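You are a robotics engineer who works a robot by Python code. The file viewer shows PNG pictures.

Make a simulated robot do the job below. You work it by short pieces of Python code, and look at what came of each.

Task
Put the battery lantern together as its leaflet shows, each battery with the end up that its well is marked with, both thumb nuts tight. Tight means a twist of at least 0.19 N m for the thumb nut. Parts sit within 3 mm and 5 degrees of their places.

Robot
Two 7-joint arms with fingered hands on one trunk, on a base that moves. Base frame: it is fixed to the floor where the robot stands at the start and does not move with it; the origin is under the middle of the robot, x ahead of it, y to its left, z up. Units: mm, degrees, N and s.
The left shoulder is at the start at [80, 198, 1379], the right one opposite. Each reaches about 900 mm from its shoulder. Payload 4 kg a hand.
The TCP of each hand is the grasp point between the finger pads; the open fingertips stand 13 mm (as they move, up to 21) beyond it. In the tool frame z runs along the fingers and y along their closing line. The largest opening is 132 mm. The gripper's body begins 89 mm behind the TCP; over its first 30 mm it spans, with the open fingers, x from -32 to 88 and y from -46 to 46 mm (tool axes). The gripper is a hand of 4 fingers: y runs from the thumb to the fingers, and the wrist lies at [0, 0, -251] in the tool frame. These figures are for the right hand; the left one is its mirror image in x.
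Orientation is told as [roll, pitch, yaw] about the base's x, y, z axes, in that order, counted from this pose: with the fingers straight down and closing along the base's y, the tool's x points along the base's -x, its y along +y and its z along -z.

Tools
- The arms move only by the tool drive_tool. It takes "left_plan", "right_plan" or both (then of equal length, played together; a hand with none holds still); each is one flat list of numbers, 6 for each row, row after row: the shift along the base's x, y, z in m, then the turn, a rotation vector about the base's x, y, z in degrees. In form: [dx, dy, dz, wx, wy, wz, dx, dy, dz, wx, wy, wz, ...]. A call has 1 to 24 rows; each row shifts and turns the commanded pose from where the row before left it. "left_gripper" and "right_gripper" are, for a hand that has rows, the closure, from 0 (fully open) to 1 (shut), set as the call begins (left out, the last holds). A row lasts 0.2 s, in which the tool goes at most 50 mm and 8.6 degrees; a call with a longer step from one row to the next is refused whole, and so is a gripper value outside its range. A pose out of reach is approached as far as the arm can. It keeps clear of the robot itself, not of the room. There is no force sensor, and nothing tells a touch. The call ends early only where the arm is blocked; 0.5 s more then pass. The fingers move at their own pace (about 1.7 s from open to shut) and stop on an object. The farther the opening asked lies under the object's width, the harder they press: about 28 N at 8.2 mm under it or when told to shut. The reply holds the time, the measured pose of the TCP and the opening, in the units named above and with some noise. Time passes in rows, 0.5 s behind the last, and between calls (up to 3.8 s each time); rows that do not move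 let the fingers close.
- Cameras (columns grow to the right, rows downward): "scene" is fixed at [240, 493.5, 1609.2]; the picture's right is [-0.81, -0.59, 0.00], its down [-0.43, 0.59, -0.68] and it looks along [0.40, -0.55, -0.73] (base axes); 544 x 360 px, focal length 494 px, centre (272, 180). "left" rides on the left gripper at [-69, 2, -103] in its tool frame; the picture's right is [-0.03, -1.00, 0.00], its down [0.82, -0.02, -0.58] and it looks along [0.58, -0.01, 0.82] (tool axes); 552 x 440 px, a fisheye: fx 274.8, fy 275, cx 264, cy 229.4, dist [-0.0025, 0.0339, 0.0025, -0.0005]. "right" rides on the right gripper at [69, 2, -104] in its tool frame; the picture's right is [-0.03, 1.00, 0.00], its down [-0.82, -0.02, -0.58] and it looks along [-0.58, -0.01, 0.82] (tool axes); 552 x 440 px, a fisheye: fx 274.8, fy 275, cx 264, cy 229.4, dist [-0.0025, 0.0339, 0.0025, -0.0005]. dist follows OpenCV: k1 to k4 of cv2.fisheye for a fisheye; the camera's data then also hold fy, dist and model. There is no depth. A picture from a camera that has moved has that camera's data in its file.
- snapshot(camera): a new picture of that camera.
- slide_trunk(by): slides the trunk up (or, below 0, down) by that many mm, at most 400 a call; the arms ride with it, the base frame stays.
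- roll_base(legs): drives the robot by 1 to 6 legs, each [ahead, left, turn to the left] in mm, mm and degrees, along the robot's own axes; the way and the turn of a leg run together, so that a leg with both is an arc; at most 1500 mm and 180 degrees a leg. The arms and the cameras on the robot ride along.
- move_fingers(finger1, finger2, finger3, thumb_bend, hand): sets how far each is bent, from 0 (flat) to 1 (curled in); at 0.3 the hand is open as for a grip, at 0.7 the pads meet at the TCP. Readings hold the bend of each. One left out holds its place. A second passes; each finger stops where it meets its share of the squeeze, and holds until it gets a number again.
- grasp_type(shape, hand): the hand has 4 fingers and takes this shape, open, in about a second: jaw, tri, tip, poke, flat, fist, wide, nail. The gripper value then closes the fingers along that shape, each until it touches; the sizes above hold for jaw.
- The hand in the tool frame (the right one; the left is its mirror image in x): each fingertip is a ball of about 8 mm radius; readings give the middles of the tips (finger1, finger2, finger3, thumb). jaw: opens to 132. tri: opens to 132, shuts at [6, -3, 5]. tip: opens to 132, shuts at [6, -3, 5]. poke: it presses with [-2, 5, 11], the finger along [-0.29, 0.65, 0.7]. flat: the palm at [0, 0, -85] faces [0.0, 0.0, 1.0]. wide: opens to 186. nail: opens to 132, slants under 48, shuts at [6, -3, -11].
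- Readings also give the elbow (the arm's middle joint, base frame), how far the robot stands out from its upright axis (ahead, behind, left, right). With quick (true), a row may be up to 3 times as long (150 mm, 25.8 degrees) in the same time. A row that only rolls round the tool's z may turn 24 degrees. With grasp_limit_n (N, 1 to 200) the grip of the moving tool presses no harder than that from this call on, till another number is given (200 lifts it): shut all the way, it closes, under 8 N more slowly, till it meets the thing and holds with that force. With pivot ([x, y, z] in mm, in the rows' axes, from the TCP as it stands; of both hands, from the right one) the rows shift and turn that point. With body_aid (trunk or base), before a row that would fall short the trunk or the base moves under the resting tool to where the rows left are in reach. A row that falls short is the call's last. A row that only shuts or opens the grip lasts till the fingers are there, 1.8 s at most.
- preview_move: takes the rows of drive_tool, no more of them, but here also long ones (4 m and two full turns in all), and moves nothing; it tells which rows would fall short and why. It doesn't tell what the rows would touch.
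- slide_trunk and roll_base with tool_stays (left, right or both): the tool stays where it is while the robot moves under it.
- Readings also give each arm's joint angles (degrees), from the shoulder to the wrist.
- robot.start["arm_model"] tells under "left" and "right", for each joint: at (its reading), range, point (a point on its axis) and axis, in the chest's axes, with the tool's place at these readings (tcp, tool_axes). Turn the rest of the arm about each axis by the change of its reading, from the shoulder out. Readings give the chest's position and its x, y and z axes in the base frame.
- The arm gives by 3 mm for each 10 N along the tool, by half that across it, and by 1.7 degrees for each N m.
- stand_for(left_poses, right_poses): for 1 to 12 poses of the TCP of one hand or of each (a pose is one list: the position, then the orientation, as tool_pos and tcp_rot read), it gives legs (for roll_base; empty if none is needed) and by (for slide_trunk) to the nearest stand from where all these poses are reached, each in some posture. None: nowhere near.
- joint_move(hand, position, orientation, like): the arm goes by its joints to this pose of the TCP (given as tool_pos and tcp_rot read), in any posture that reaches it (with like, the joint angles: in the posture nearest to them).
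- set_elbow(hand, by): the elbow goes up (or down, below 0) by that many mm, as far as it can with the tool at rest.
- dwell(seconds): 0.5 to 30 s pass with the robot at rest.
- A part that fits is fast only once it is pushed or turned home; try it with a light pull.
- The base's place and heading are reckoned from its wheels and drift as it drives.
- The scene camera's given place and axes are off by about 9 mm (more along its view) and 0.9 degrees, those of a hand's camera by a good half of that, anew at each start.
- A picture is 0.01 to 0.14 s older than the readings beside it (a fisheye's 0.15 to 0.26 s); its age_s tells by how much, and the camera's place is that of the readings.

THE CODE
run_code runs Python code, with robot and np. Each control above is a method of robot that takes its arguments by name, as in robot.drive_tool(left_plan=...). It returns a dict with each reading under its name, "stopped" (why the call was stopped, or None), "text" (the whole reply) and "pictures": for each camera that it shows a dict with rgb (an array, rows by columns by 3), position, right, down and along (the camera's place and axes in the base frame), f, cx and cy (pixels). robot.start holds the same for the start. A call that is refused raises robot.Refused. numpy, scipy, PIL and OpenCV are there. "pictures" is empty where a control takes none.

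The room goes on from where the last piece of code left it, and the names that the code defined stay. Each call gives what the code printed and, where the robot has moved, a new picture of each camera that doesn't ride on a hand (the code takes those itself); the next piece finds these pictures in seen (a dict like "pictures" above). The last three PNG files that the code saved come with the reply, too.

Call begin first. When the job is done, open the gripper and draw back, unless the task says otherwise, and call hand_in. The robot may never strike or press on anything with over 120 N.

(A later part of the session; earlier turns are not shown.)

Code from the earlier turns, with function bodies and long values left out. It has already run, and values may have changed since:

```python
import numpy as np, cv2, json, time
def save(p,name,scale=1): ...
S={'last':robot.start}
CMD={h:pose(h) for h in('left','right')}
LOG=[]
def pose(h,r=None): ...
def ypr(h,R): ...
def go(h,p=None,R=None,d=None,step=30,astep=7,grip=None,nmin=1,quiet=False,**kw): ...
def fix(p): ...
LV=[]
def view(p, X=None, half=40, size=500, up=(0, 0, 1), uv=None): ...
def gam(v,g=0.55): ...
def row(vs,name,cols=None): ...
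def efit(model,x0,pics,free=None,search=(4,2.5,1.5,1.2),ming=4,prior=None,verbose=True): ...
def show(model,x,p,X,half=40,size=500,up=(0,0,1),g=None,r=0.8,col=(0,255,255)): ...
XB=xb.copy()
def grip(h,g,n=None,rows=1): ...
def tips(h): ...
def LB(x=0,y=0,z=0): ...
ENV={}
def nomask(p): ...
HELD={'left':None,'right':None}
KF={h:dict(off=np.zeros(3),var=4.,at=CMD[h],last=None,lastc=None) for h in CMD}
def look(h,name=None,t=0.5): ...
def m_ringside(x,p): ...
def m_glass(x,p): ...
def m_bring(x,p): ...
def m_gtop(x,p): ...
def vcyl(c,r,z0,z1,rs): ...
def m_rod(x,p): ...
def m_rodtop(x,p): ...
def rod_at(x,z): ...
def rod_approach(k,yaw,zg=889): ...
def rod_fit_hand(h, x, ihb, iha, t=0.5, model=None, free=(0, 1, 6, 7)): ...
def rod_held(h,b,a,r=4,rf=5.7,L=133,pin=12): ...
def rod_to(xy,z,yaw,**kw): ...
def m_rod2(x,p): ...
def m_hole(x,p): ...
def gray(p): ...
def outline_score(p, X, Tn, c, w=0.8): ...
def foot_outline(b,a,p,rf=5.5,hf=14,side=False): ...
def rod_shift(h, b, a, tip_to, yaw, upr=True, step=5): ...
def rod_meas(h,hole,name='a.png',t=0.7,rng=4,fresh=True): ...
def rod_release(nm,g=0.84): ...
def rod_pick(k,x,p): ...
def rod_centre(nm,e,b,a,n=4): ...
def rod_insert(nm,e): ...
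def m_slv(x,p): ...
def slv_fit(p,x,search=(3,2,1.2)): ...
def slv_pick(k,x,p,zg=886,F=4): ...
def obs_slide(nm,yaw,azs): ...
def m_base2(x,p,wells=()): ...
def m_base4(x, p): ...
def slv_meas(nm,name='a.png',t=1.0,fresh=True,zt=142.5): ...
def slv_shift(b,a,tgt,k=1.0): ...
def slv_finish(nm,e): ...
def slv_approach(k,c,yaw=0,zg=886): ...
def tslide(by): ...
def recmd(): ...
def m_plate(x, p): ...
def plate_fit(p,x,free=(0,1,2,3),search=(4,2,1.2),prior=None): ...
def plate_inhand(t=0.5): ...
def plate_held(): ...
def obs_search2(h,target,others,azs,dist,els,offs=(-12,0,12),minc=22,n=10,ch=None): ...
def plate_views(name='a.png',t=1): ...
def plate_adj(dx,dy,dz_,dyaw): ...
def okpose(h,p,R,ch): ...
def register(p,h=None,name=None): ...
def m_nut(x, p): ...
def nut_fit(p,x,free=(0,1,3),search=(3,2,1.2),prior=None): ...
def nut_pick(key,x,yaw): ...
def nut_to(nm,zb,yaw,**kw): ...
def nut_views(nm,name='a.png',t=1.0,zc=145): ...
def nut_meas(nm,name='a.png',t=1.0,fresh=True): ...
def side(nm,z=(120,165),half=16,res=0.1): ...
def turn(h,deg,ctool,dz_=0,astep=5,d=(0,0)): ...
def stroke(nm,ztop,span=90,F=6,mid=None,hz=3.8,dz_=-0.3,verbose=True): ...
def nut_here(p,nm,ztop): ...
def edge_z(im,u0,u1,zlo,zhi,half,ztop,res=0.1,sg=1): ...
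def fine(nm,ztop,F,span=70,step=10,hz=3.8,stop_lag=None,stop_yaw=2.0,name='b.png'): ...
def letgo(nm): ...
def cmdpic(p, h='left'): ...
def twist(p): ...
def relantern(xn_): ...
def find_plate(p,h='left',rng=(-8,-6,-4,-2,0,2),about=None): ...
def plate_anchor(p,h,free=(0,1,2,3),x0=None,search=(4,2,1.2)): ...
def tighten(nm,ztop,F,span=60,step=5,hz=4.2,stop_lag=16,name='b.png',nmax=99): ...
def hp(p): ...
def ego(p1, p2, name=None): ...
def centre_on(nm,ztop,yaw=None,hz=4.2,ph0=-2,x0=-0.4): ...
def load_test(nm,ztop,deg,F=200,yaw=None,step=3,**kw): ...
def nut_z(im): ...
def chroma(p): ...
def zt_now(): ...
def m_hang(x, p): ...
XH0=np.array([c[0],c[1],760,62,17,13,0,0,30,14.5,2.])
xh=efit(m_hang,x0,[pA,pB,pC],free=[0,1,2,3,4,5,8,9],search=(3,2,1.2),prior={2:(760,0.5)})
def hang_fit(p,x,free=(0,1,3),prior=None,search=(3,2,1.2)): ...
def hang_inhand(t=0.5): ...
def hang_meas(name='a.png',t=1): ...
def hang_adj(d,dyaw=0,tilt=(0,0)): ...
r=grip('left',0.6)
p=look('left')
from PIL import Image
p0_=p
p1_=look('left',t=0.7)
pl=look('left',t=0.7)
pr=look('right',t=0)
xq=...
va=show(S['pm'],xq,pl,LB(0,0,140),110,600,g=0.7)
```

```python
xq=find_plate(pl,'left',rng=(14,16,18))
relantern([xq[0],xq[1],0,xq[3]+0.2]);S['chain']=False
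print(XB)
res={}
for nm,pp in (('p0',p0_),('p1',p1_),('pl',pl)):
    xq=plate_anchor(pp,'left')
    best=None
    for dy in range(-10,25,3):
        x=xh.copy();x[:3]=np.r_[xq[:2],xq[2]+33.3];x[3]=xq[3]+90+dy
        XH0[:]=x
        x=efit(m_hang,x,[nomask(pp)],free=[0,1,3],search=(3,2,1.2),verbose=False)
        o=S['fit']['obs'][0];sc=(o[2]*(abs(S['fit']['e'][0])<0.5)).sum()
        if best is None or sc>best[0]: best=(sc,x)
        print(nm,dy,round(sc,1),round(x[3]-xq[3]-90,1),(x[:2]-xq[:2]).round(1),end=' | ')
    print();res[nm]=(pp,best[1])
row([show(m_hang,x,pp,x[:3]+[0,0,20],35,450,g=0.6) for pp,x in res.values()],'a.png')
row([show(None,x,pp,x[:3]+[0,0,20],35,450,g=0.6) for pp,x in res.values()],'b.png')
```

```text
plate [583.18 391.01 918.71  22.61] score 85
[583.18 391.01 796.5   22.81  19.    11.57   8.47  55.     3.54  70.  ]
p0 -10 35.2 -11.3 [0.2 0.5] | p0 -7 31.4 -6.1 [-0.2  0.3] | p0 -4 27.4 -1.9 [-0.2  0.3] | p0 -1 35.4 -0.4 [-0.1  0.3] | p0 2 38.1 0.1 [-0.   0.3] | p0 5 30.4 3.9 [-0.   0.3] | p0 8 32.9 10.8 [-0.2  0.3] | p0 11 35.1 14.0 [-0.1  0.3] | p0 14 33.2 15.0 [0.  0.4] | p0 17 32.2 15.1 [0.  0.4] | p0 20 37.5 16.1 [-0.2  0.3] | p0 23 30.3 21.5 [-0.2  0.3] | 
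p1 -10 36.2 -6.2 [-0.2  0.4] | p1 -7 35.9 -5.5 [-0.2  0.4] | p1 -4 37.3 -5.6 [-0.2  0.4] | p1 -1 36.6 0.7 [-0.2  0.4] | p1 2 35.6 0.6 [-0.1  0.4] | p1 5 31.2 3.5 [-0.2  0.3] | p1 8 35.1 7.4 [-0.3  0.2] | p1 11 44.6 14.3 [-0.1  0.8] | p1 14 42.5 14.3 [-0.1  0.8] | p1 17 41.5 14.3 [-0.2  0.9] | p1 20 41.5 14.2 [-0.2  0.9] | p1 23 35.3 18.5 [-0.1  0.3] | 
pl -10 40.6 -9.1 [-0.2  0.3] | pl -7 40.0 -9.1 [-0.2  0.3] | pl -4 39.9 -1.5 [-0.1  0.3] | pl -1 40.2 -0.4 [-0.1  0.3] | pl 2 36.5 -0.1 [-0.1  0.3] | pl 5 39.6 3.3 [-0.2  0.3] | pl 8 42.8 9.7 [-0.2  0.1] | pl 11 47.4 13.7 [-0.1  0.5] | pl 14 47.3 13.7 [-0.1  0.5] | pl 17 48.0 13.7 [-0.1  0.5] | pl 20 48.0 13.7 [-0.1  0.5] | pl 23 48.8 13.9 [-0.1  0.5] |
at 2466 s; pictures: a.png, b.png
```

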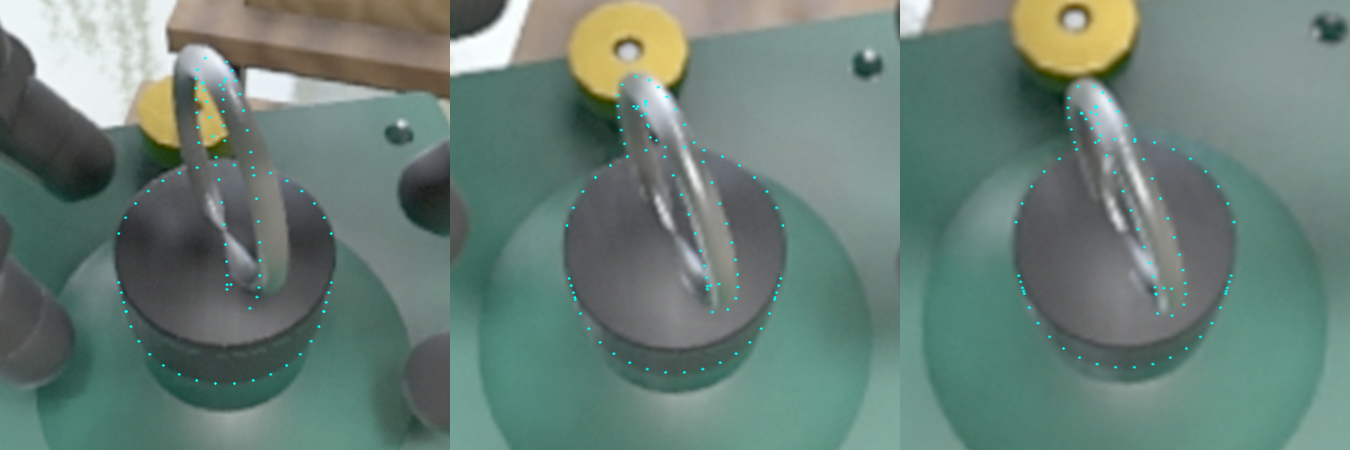

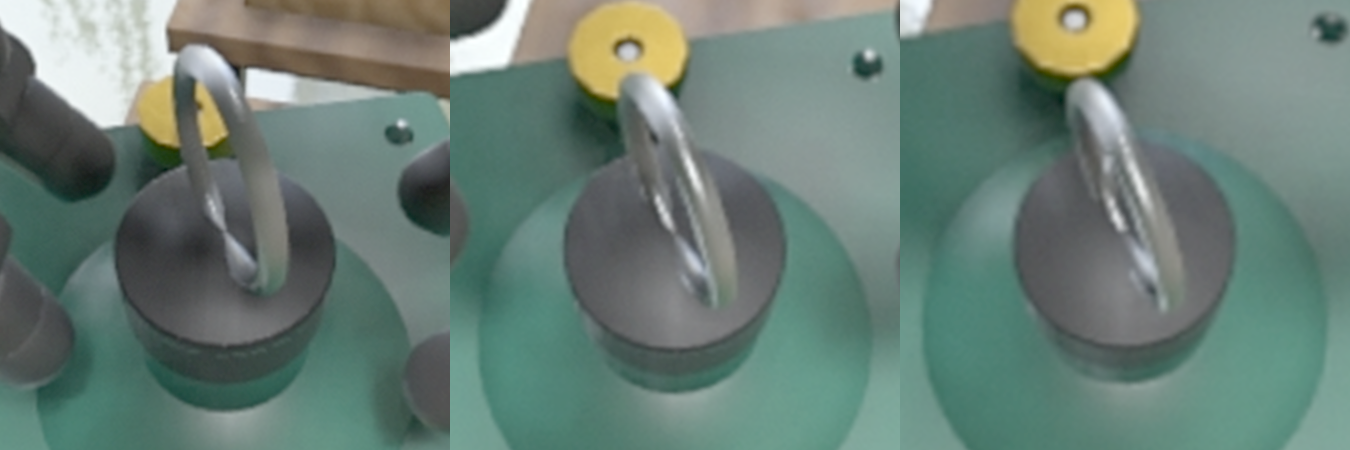

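```python
c,A,hs=ENV['leaflet'][1:]
print([ (i,np.round(q['position'])) for i,q in enumerate(LV)] if isinstance(LV,list) else LV.keys())
cand=[]
for i,q in enumerate(LOG):
    if q['rgb'].shape[1]!=552: continue
    d=np.linalg.norm(q['position']-c);a=(c-q['position'])/d
    if a@q['along']>0.5: cand.append((round(d),i,np.round(q['position']),round(float(a@q['along']),2)))
cand.sort(key=lambda t:t[0]);print(cand[:14])
row([LOG[i]['rgb'] for _,i,_,_ in cand[:6]],'a.png',3)
```

```text
[(0, array([ 492.,  364., 1128.])), (1, array([ 537.,  251., 1090.])), (2, array([ 562.,  123., 1063.])), (3, array([ 605.,  190., 1078.])), (4, array([ 647.,  253., 1104.])), (5, array([ 578.,  255., 1099.])), (6, array([ 537.,  386., 1118.])), (7, array([ 554.,  518., 1119.]))]
[(190, 13, array([622., -59., 976.]), 1.0), (199, 16, array([597., -51., 938.]), 0.96), (206, 10, array([ 660.,  -52., 1051.]), 0.94), (232, 14, array([598.,  71., 977.]), 0.83), (238, 12, array([ 656., -191., 1003.]), 0.81), (241, 15, array([571.,  64., 930.]), 0.8), (243, 38, array([ 621.,  -14., 1066.]), 0.51), (243, 40, array([ 621.,  -14., 1066.]), 0.51), (245, 9, array([ 635.,   79., 1049.]), 0.79), (246, 11, array([ 683., -185., 1050.]), 0.78), (288, 79, array([ 683.,  147., 1094.]), 0.75), (288, 83, array([ 683.,  147., 1094.]), 0.75), (289, 298, array([ 538.,  -30., 1034.]), 0.64), (292, 142, array([ 682.,  149., 1098.]), 0.78)]
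at 2466 s; pictures: a.png
```

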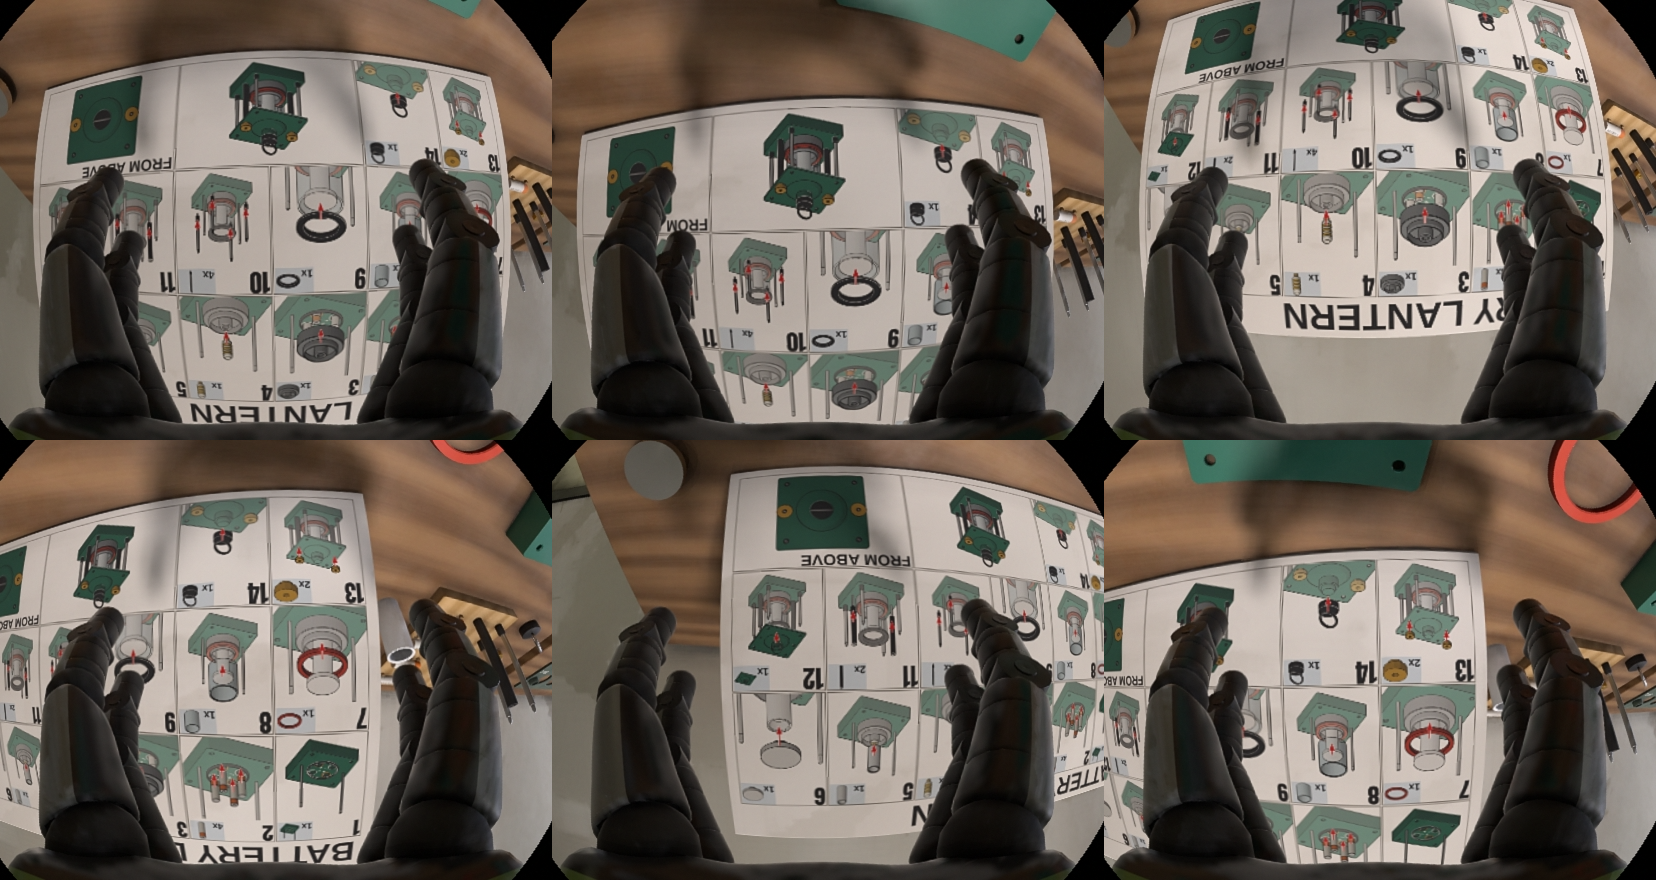

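```python
def vv(i,uv,half):
    q=LOG[i];return view(q,uv=uv,half=half,size=520,up=(0,0,1))
row([vv(15,(226,160),45),vv(16,(250,165),50),vv(12,(272,75),45),vv(13,(268,110),50)],'a.png',2)
```

```text
at 2466 s; pictures: a.png
```

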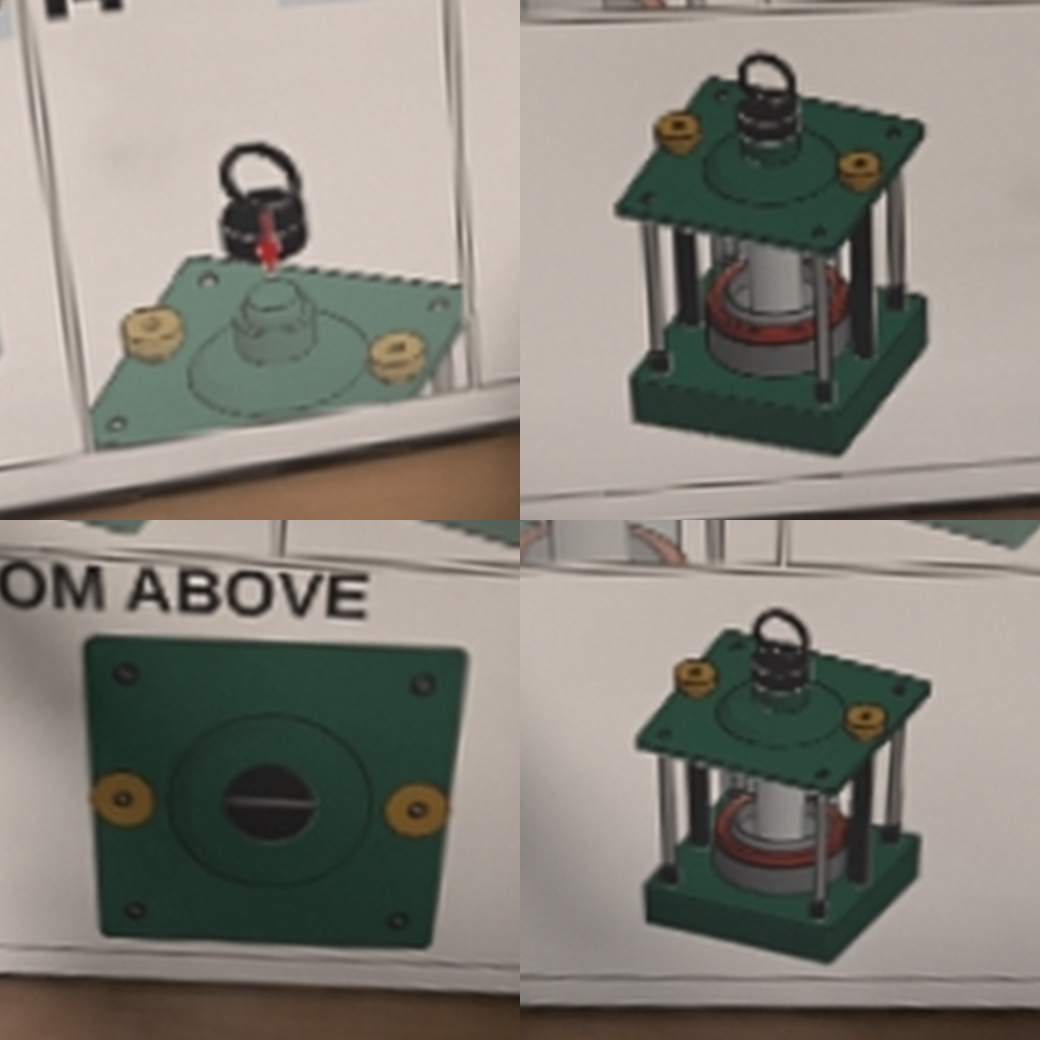

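```python
def loopfit(pp,dys=range(-10,25,3),free=(0,1,3),z=None,h='left'):
    xq=plate_anchor(pp,h);best=None
    for dy in dys:
        x=xh.copy();x[:3]=np.r_[xq[:2],xq[2]+33.3];x[3]=xq[3]+90+dy;XH0[:]=x
        x=efit(m_hang,x,[nomask(pp)],free=list(free),search=(3,2,1.2),verbose=False)
        o=S['fit']['obs'][0];sc=(o[2]*(abs(S['fit']['e'][0])<0.5)).sum()
        if best is None or sc>best[0]: best=(sc,x)
    x=best[1];t,Rt=pp['tcp']
    print('plate',xq[:4].round(2),S['pq'],'| loop vs nuts',round(x[3]-xq[3]-90,1),'score',round(best[0]),'cap-plate',(x[:3]-xq[:3]).round(1),'loop ctr in tool',(Rt.T@(x[:3]+[0,0,x[8]]-t)).round(1),'loop vs hand',round(x[3]-ypr(h,Rt)[0],1),x[4:].round(2))
    return x,xq
for pp in (p0_,p1_,pl):
    x,xq=loopfit(pp,(12,15),free=(0,1,3,8,9,10))
KF['left']['var']=4;look('left');recmd()
go('left',p=[*LB()[:2],1034],R=[120,0],step=10,astep=5)
pp=look('left',t=0.7);x,xq=loopfit(pp,(10,13,16),free=(0,1,3,8,9,10))
row([show(m_hang,x,pp,x[:3]+[0,0,20],35,500,g=0.6),view(pp,x[:3],90,500)],'a.png')
```

```text
plate [582.4  391.5  919.94  22.63] (97, 0.19) | loop vs nuts 14.5 score 50 cap-plate [-0.1  0.3 33.3] loop ctr in tool [ -1.5  -4.  -19.2] loop vs hand 29.2 [18.   13.    0.    0.   30.67 15.99  1.78]
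plate [583.66 390.95 919.32  22.61] (102, 0.21) | loop vs nuts 13.2 score 52 cap-plate [-0.1  0.4 33.3] loop ctr in tool [-4.  -2.5 21.2] loop vs hand 28.0 [18.   13.    0.    0.   30.39 17.03  2.06]
plate [583.18 391.02 918.74  22.6 ] (103, 0.13) | loop vs nuts 13.8 score 59 cap-plate [-0.2  0.3 33.3] loop ctr in tool [-4.4 -2.8 50.8] loop vs hand 28.6 [18.   13.    0.    0.   31.39 16.29  2.14]
left pos [ 585.33  390.69 1033.4 ] ypr [119.54   0.2    0.1 ] err [ 2.14 -0.33 -0.6 ] open 52.2 q [-17, -57, 88, 82, 61, -149, 108] t 2467.8
plate [582.98 391.76 919.15  22.67] (112, 0.21) | loop vs nuts 13.9 score 61 cap-plate [-0.3  0.1 33.3] loop ctr in tool [ 2.3 -1.3 38.5] loop vs hand 7.2 [18.   13.    0.    0.   42.8   8.01  2.26]
at 2468 s; pictures: scene, a.png
```

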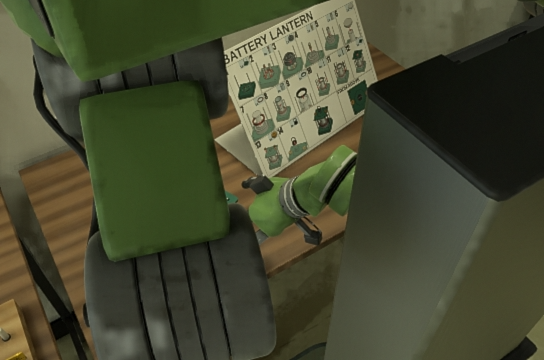

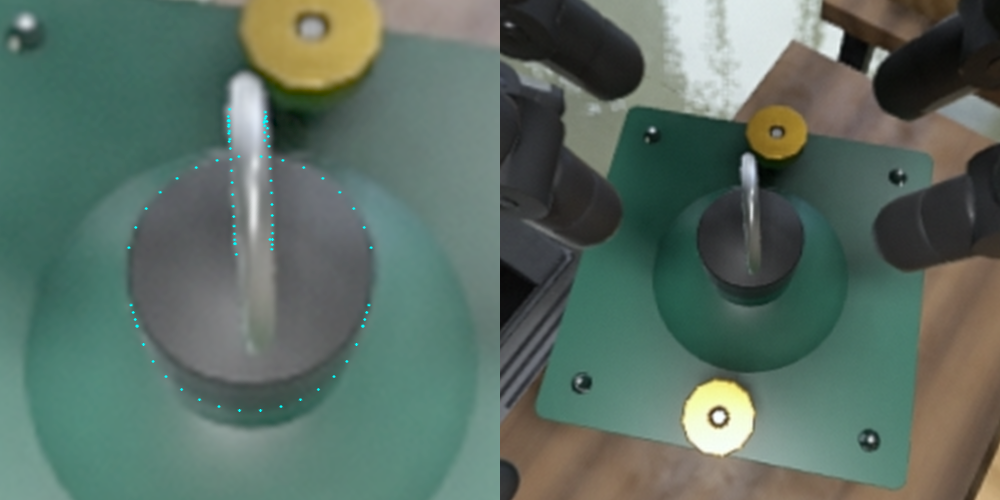

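```python
xh[8]=30.6;xh[9]=16.3;xh[10]=2.05
go('left',p=[*(CMD['left'][0][:2]+[-1,0.5]),1005],step=8)
pp=look('left',t=0.6);x,xq=loopfit(pp,(10,13,16))
t,Rt=pp['tcp'];e=Rt.T@(x[:3]+[0,0,x[8]]-t);dv=Rt@np.array([e[0],e[1]+0.6,0]);dv[2]=0
go('left',d=dv+[0,0,-(e[2]-5)],step=6)
pp=look('left',t=0.6);x,xq=loopfit(pp,(10,13,16));pr=look('right',t=0)
print(tips('left').round(1))
row([show(m_hang,x,pp,x[:3]+[0,0,20],50,550,g=0.6),gam(view(pr,LB(0,0,180),55,550),0.7)],'a.png')
```

```text
left pos [ 585.13  391.47 1005.1 ] ypr [119.24   0.1    0.1 ] err [ 2.95 -0.05  0.1 ] open 52.2 q [-17, -53, 79, 84, 56, -143, 102] t 2469.6
plate [582.81 392.03 919.63  22.54] (103, 0.19) | loop vs nuts 14.0 score 47 cap-plate [-0.3  0.3 33.3] loop ctr in tool [ 2.3 -1.3 21.5] loop vs hand 7.3 [18.   13.    0.    0.   30.6  16.3   2.05]
left pos [583.15 391.88 987.2 ] ypr [119.34   0.1    0.1 ] err [ 2.71 -1.26 -1.3 ] open 52.2 q [-16, -52, 75, 85, 53, -139, 99] t 2471.3
plate [583.12 391.62 920.16  22.53] (86, 0.21) | loop vs nuts 13.7 score 50 cap-plate [-0.2  0.2 33.3] loop ctr in tool [-0.1 -0.4  4. ] loop vs hand 6.9 [18.   13.    0.    0.   30.6  16.3   2.05]
[[-18.3  33.6   5.2]
 [ 17.9  33.6   4.8]
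 [ 17.3 -35.1   5.6]
 [-18.4 -34.4   5.4]]
at 2472 s; pictures: scene, a.png
```

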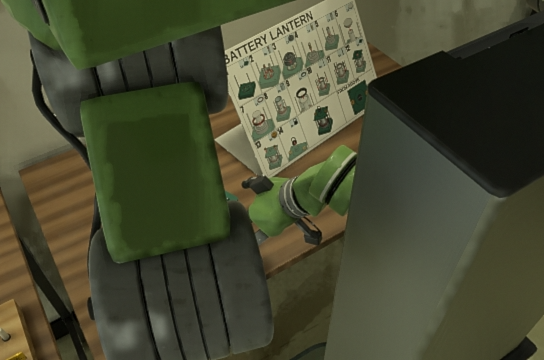

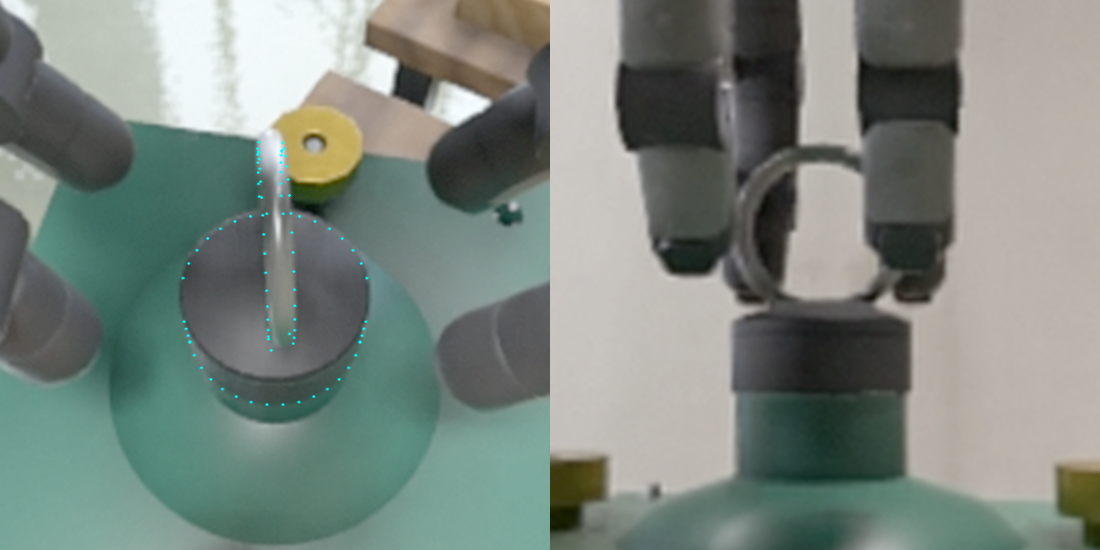

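```python
go('left',d=[0,0,1.5],quiet=True)
grip('left',0.91,4)
def lm(dys):
    pp=look('left',t=0.5);x,xq=loopfit(pp,dys);print('  hand',ypr('left',pp['tcp'][1]).round(1) if hasattr(ypr('left',pp['tcp'][1]),'round') else ypr('left',pp['tcp'][1]),tips('left').round(1).tolist());return pp,x,xq
out=[]
pp,x,xq=lm((10,13,16));out.append(show(m_hang,x,pp,x[:3]+[0,0,20],45,500,g=0.6))
turn('left',-8,(0,-0.5,5),astep=2)
pp,x,xq=lm((7,10,13,16));out.append(show(m_hang,x,pp,x[:3]+[0,0,20],45,500,g=0.6))
turn('left',-5,(0,-0.5,5),astep=1.5)
pp,x,xq=lm((4,7,10,13,16));out.append(show(m_hang,x,pp,x[:3]+[0,0,20],45,500,g=0.6))
row(out,'a.png')
```

```text
plate [583.38 391.37 919.77  22.67] (77, 0.2) | loop vs nuts 12.3 score 40 cap-plate [-0.1  0.5 33.3] loop ctr in tool [-0.4  0.   5.8] loop vs hand 5.7 [18.   13.    0.    0.   30.6  16.3   2.05]
  hand [119.2   0.1   0.1] [[-18.7, 13.9, 6.6], [18.0, 13.5, 4.9], [18.4, -14.4, 4.6], [-18.1, -13.9, 4.7]]
plate [583.18 391.79 919.99  22.67] (88, 0.19) | loop vs nuts 14.1 score 30 cap-plate [-0.2  0.1 33.3] loop ctr in tool [ 0.3 -0.3  5.3] loop vs hand 15.2 [18.   13.    0.    0.   30.6  16.3   2.05]
  hand [111.5   0.3   0. ] [[-18.7, 13.9, 6.6], [18.0, 13.5, 4.9], [18.4, -14.4, 4.6], [-18.1, -13.9, 4.7]]
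plate [583.38 391.25 919.37  22.66] (79, 0.18) | loop vs nuts 14.2 score 34 cap-plate [-0.2  0.6 33.3] loop ctr in tool [ 0.1 -0.2  6. ] loop vs hand 20.1 [18.   13.    0.    0.   30.6  16.3   2.05]
  hand [106.7  -0.    0. ] [[-18.0, 13.6, 5.0], [18.0, 13.5, 4.9], [18.4, -14.4, 4.6], [-18.1, -13.9, 4.7]]
at 2478 s; pictures: scene, a.png
```

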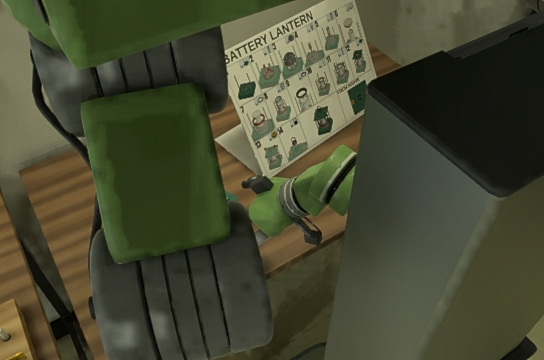

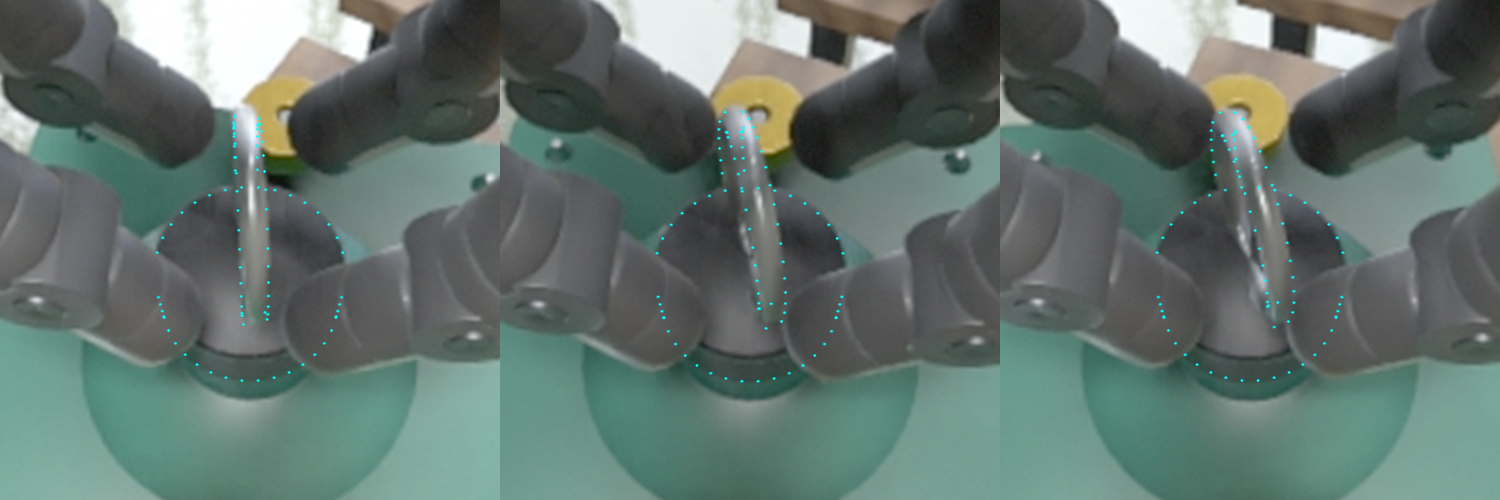

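```python
out=[]
for k in range(2):
    turn('left',-4,(0,-0.5,5),astep=1.3)
    pp,x,xq=lm((1,4,7,10,13,16));out.append(show(m_hang,x,pp,x[:3]+[0,0,20],45,500,g=0.6))
    if abs(xq[3]-22.65)>1: break
pr=look('right',t=0);out.append(gam(view(pr,LB(0,0,180),55,500),0.7))
row(out,'a.png')
```

```text
plate [583.75 391.47 919.31  22.69] (71, 0.18) | loop vs nuts 13.8 score 41 cap-plate [-0.3  1.1 33.3] loop ctr in tool [ 0.7 -0.2  6.1] loop vs hand 23.9 [18.   13.    0.    0.   30.6  16.3   2.05]
  hand [102.6   0.1  -0. ] [[-17.7, 14.3, 4.8], [18.0, 13.5, 4.9], [17.8, -14.9, 4.9], [-18.1, -13.9, 4.7]]
plate [582.68 391.18 919.61  22.69] (70, 0.26) | loop vs nuts 13.8 score 38 cap-plate [-0.2  1.3 33.3] loop ctr in tool [ 0.8 -0.8  5.6] loop vs hand 27.7 [18.   13.    0.    0.   30.6  16.3   2.05]
  hand [98.7  0.   0.2] [[-17.0, 14.3, 5.0], [18.0, 13.5, 4.9], [17.8, -14.9, 4.9], [-18.1, -13.9, 4.7]]
at 2481 s; pictures: scene, a.png
```

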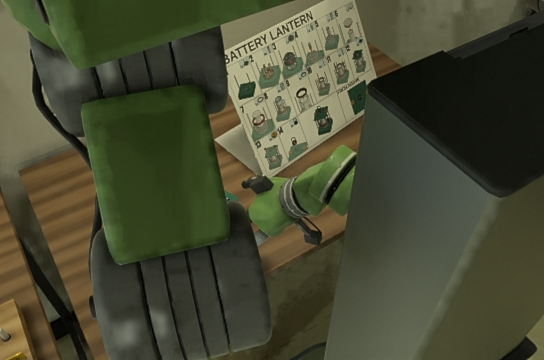

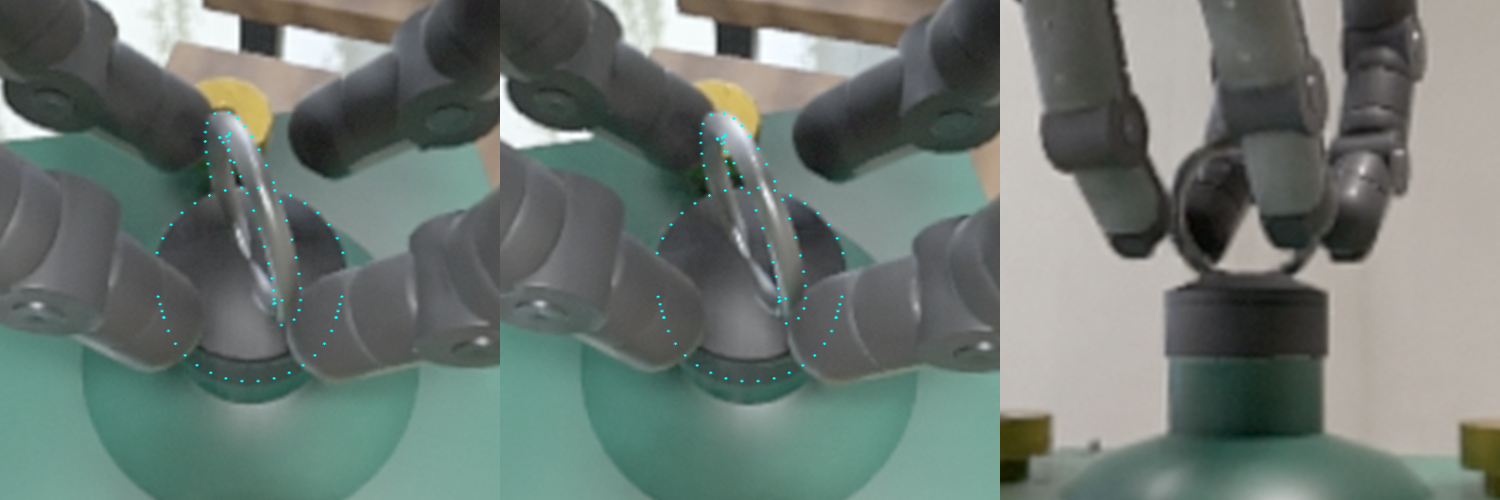

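```python
turn('left',22,(0,-0.5,5),astep=4)
pp,x,xq=lm((10,13,16))
idx=[i for i,q in enumerate(LOG) if q['rgb'].shape[1]==552]
print(LOG[-1].keys())
for i in idx[-40:]:
    q=LOG[i];print(i,q.get('cam') or q.get('hand') or q.get('h'),q.get('t'),np.round(q['position']),np.round(q['tcp'][0],1) if 'tcp' in q else None)
```

```text
plate [583.21 391.24 919.7   22.65] (71, 0.22) | loop vs nuts 13.4 score 40 cap-plate [-0.3  0.1 33.3] loop ctr in tool [-0.9 -0.7  5.7] loop vs hand 5.5 [18.   13.    0.    0.   30.6  16.3   2.05]
  hand [120.5  -0.1   0. ] [[-18.6, 14.0, 4.9], [18.0, 13.5, 4.9], [17.9, -14.9, 4.7], [-18.1, -13.9, 4.7]]
dict_keys(['position', 'right', 'down', 'along', 'f', 'cx', 'cy', 'fy', 'dist', 'model', 'age_s', 'rgb', 'cam', 'tcp', 'q', 'tips', 'id'])
987 left None [770. 692. 913.] [780.4 586.2 848.6]
988 left None [715. 576. 952.] [774.3 543.2 848.7]
989 left None [747. 479. 935.] [775.4 541.7 832.4]
990 left None [744. 481. 897.] [773.6 543.2 794.1]
991 left None [746. 481. 880.] [774.  543.4 776.1]
992 left None [745. 480. 878.] [773.6 542.6 775.2]
993 left None [745. 482. 894.] [773.9 543.  790.2]
994 left None [745. 482. 894.] [773.9 543.  790.2]
995 left None [ 744.  459. 1052.] [772.9 521.7 947.2]
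996 right None [ 467.  122. 1035.] [539.7 214.6 996.3]
997 left None [ 595.  328. 1093.] [587.  395.6 987.6]
998 right None [399. 265. 957.] [499.4 331.7 930.9]
999 left None [ 597.  323. 1082.] [586.4 394.6 978.8]
1000 right None [399. 265. 957.] [499.4 331.7 930.9]
1001 right None [399. 265. 957.] [499.4 331.7 930.9]
1002 right None [399. 265. 957.] [499.4 331.7 930.9]
1003 right None [399. 265. 957.] [499.4 331.7 930.9]
1004 right None [399. 265. 957.] [499.4 331.7 930.9]
1005 right None [399. 265. 957.] [499.5 331.9 930.9]
1006 right None [398. 266. 957.] [499.3 332.1 930.9]
1007 left None [ 596.  323. 1068.] [585.7 394.6 964.8]
1008 right None [398. 265. 957.] [499.  332.1 931. ]
1009 left None [ 597.  323. 1068.] [585.9 394.3 965. ]
1010 right None [397. 264. 959.] [498.9 331.9 931.1]
1011 left None [ 598.  324. 1067.] [586.1 394.3 964.8]
1012 left None [ 597.  325. 1107.] [ 585.5  395.3 1004.3]
1013 left None [ 597.  324. 1137.] [ 585.   395.  1034.4]
1014 right None [398. 264. 959.] [498.8 331.9 931.2]
1015 left None [ 597.  324. 1137.] [ 584.1  396.3 1035.1]
1016 left None [ 621.  331. 1138.] [ 585.1  390.5 1033.8]
1017 left None [ 621.  331. 1109.] [ 584.9  390.9 1005. ]
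1018 left None [ 619.  332. 1092.] [583.2 392.1 988.1]
1019 right None [398. 264. 959.] [498.8 331.9 931.1]
1020 left None [ 619.  332. 1093.] [583.1 392.2 989.4]
1021 left None [ 611.  327. 1092.] [583.4 391.7 989.2]
1022 left None [ 605.  327. 1093.] [583.4 391.9 989.3]
1023 left None [ 602.  325. 1093.] [583.8 391.8 989.4]
1024 left None [ 595.  324. 1092.] [583.4 391.9 989.1]
1025 right None [398. 264. 959.] [498.8 331.9 931.1]
1026 left None [ 619.  335. 1093.] [583.  392.6 989.3]
at 2483 s; pictures: scene
```

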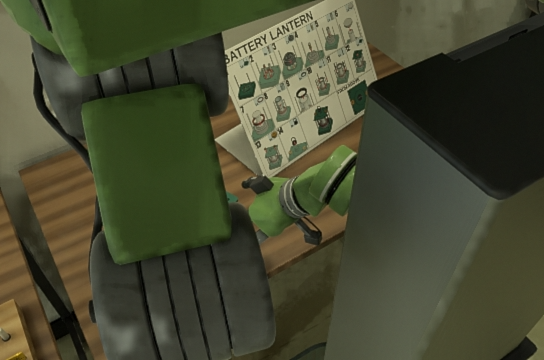

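```python
row([gam(view(LOG[i],[585,393,955],85,400),0.6) for i in (997,999,1007,1009,1011,1012)],'a.png',3)
row([gam(view(LOG[i],[585,393,965],45,330),0.6) for i in (998,1000,1001,1002,1003,1004,1005,1006,1008,1010,1014,1019)],'b.png',4)
```

```text
at 2483 s; pictures: a.png, b.png
```

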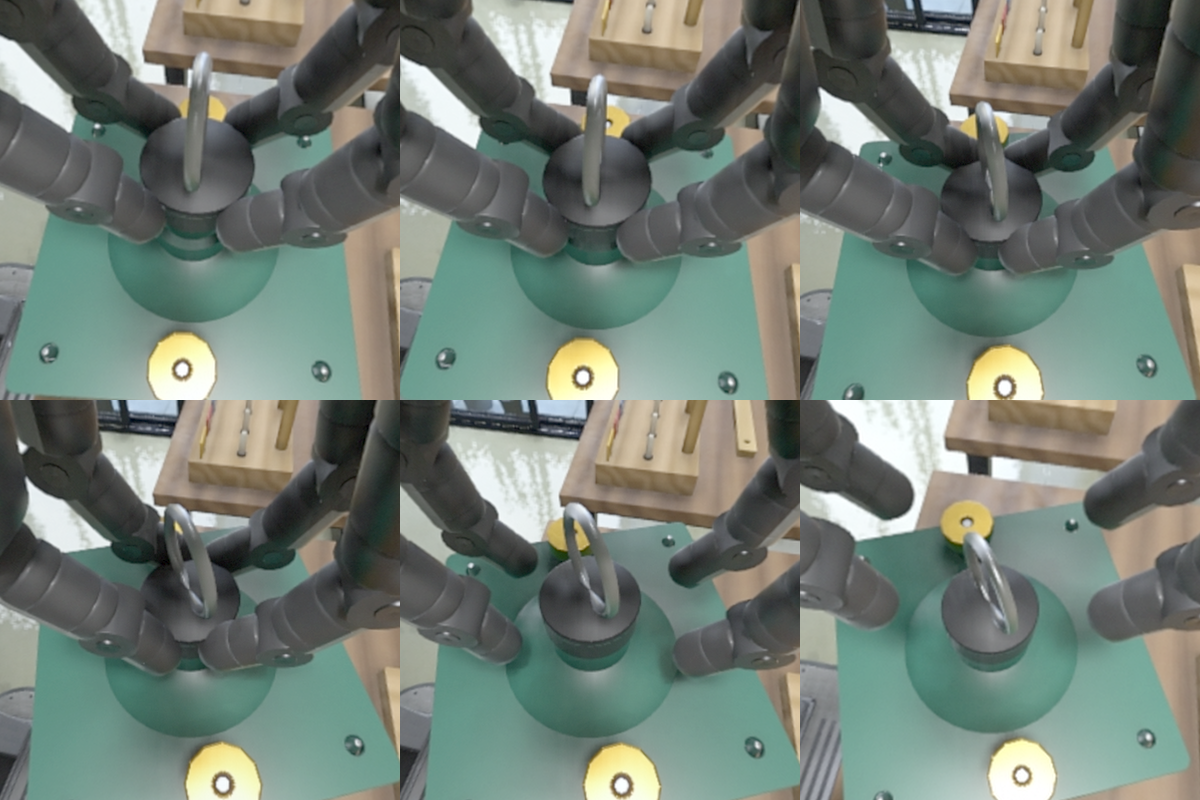

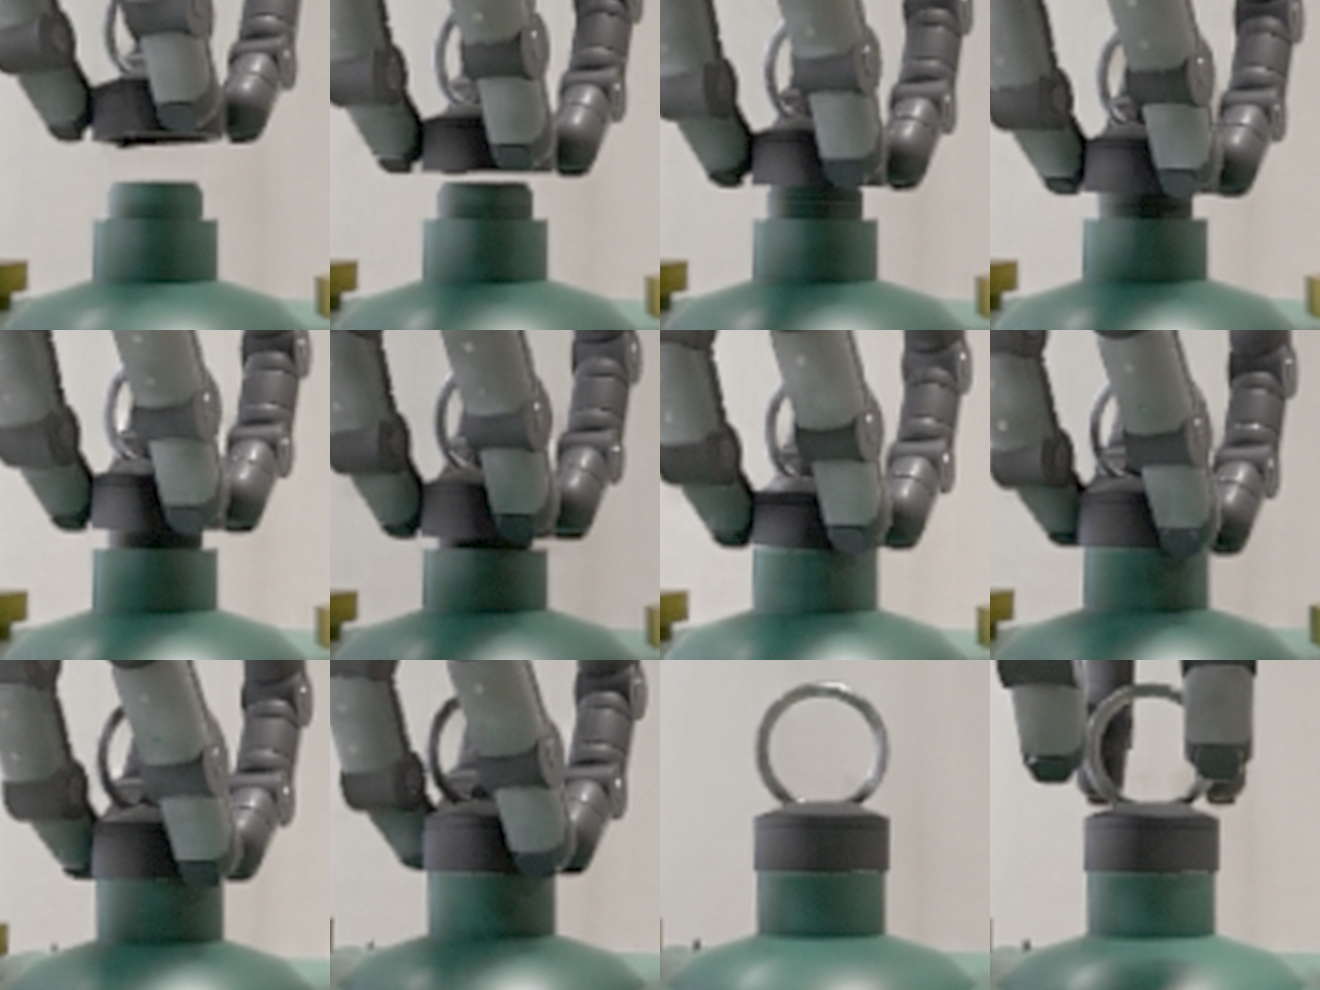

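```python
def hist(i,zc=None):
    q=fix(dict(LOG[i]));q['oth']=pp['oth'];S['chain']=True
    xq=find_plate(q,'left',rng=range(-18,3,2));S['chain']=False
    best=None
    for dy in range(-6,22,2):
        x=xh.copy();x[:3]=np.r_[xq[:2],xq[2]+33.3 if zc is None else zc];x[3]=xq[3]+90+dy;XH0[:]=x
        x=efit(m_hang,x,[nomask(q)],free=[0,1,3],search=(3,2,1.2),verbose=False)
        o=S['fit']['obs'][0];sc=(o[2]*(abs(S['fit']['e'][0])<0.5)).sum()
        if best is None or sc>best[0]: best=(sc,x)
    x=best[1];print(i,'plate yaw',round(xq[3],1),'loop yaw',round(x[3]-90,1),'rel',round(x[3]-90-xq[3],1),round(best[0]))
    return show(m_hang,x,q,x[:3]+[0,0,20],45,400,g=0.6)
try:
    row([hist(999,966.5),hist(1007),hist(1009),hist(1011)],'a.png')
except Exception as e:
    import traceback;traceback.print_exc()
```

```text
plate [583.13 391.44 922.92   7.36] score 19
999 plate yaw 7.4 loop yaw 13.1 rel 5.8 26
plate [583.31 393.63 919.21  14.2 ] score 56
1007 plate yaw 14.2 loop yaw 20.5 rel 6.3 36
plate [582.2  392.22 918.68  21.7 ] score 58
1009 plate yaw 21.7 loop yaw 33.5 rel 11.8 37
plate [582.39 391.52 919.93  22.61] score 81
1011 plate yaw 22.6 loop yaw 22.5 rel -0.1 39
at 2483 s; pictures: a.png
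```

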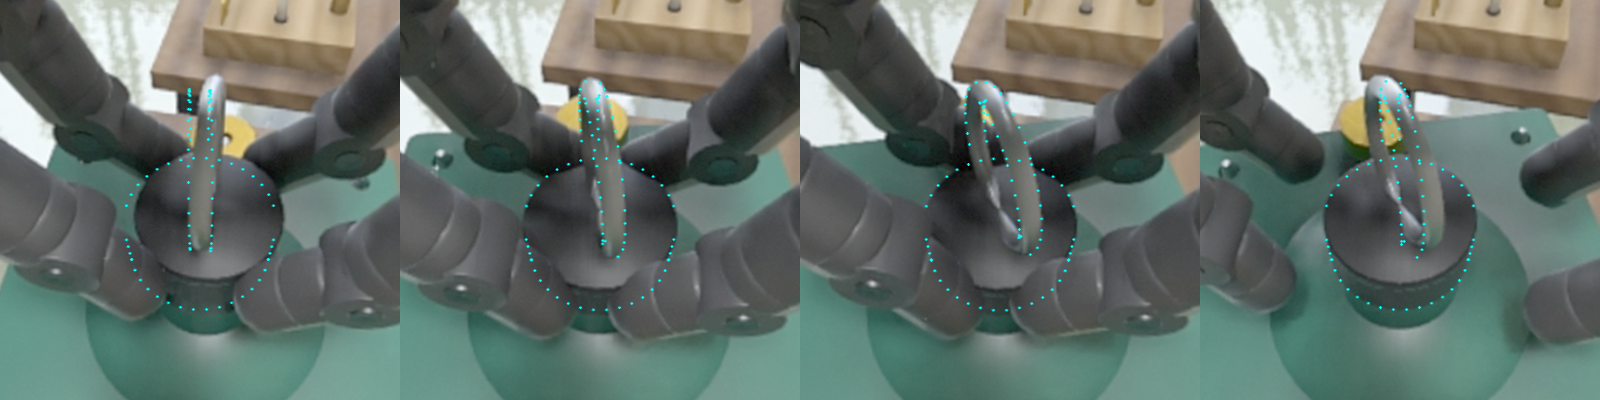

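```python
turn('left',5.5,(0,-0.5,5),astep=3)
pp,x,xq=lm((10,13,16))
t,Rt=pp['tcp'];e=Rt.T@(x[:3]+[0,0,x[8]]-t);dv=Rt@np.array([e[0],e[1]+0.4,0]);dv[2]=0
if np.linalg.norm(dv)>0.5: go('left',d=dv,quiet=True)
grip('left',0.965,20)
out=[]
pp,x,xq=lm((10,13,16));out.append(show(m_hang,x,pp,x[:3]+[0,0,20],45,400,g=0.6));y0=xq[3];rel=x[3]-xq[3]-90
for k in range(4):
    turn('left',-5,(0,-0.5,5),astep=1.7)
    pp,x,xq=lm([rel+d for d in(-6,-3,0,2)]);out.append(show(m_hang,x,pp,x[:3]+[0,0,20],45,400,g=0.6));rel=x[3]-xq[3]-90
    if abs(xq[3]-y0)>1.5 or rel<3: break
pr=look('right',t=0);out.append(gam(view(pr,LB(0,0,180),55,400),0.7))
row(out,'a.png',3)
```

```text
plate [583.35 391.65 919.5   22.82] (73, 0.22) | loop vs nuts 14.7 score 43 cap-plate [-0.5  0.1 33.3] loop ctr in tool [-0.6 -0.1  6.1] loop vs hand 1.2 [18.   13.    0.    0.   30.6  16.3   2.05]
  hand [126.3  -0.    0.1] [[-18.6, 14.0, 4.9], [18.0, 13.5, 4.9], [17.9, -14.9, 4.7], [-18.1, -13.9, 4.7]]
plate [583.27 391.55 919.89  22.73] (69, 0.23) | loop vs nuts 14.5 score 33 cap-plate [-0.3  0.1 33.3] loop ctr in tool [-0.4 -0.6  5.8] loop vs hand 0.8 [18.   13.    0.    0.   30.6  16.3   2.05]
  hand [126.3  -0.    0.1] [[-17.9, 6.7, 3.4], [17.8, 7.2, 2.7], [17.8, -6.9, 3.7], [-18.2, -8.0, 4.2]]
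plate [583.24 391.48 919.98  22.82] (76, 0.2) | loop vs nuts 11.9 score 37 cap-plate [-0.1  0.3 33.3] loop ctr in tool [-0.5 -0.7  5.6] loop vs hand 3.2 [18.   13.    0.    0.   30.6  16.3   2.05]
  hand [121.5  -0.1   0.2] [[-18.2, 8.0, 3.4], [17.6, 7.1, 3.2], [18.5, -7.4, 4.0], [-19.5, -7.7, 4.0]]
plate [583.4  391.75 919.56  22.41] (77, 0.2) | loop vs nuts 7.3 score 35 cap-plate [-0.2  0.4 33.3] loop ctr in tool [-0.1 -0.6  5.6] loop vs hand 3.4 [18.   13.    0.    0.   30.6  16.3   2.05]
  hand [116.2   0.1   0.2] [[-17.3, 7.5, 2.5], [17.5, 6.5, 2.7], [17.6, -7.9, 2.8], [-17.7, -7.3, 2.5]]
plate [583.56 391.36 919.75  22.65] (73, 0.15) | loop vs nuts 2.6 score 34 cap-plate [-0.2  0.5 33.3] loop ctr in tool [-0.4 -0.6  5.8] loop vs hand 3.9 [18.   13.    0.    0.   30.6  16.3   2.05]
  hand [111.3   0.1   0.2] [[-17.3, 7.5, 2.5], [17.5, 6.5, 2.7], [17.7, -7.6, 4.4], [-17.7, -7.3, 2.5]]
at 2491 s; pictures: scene, a.png
```

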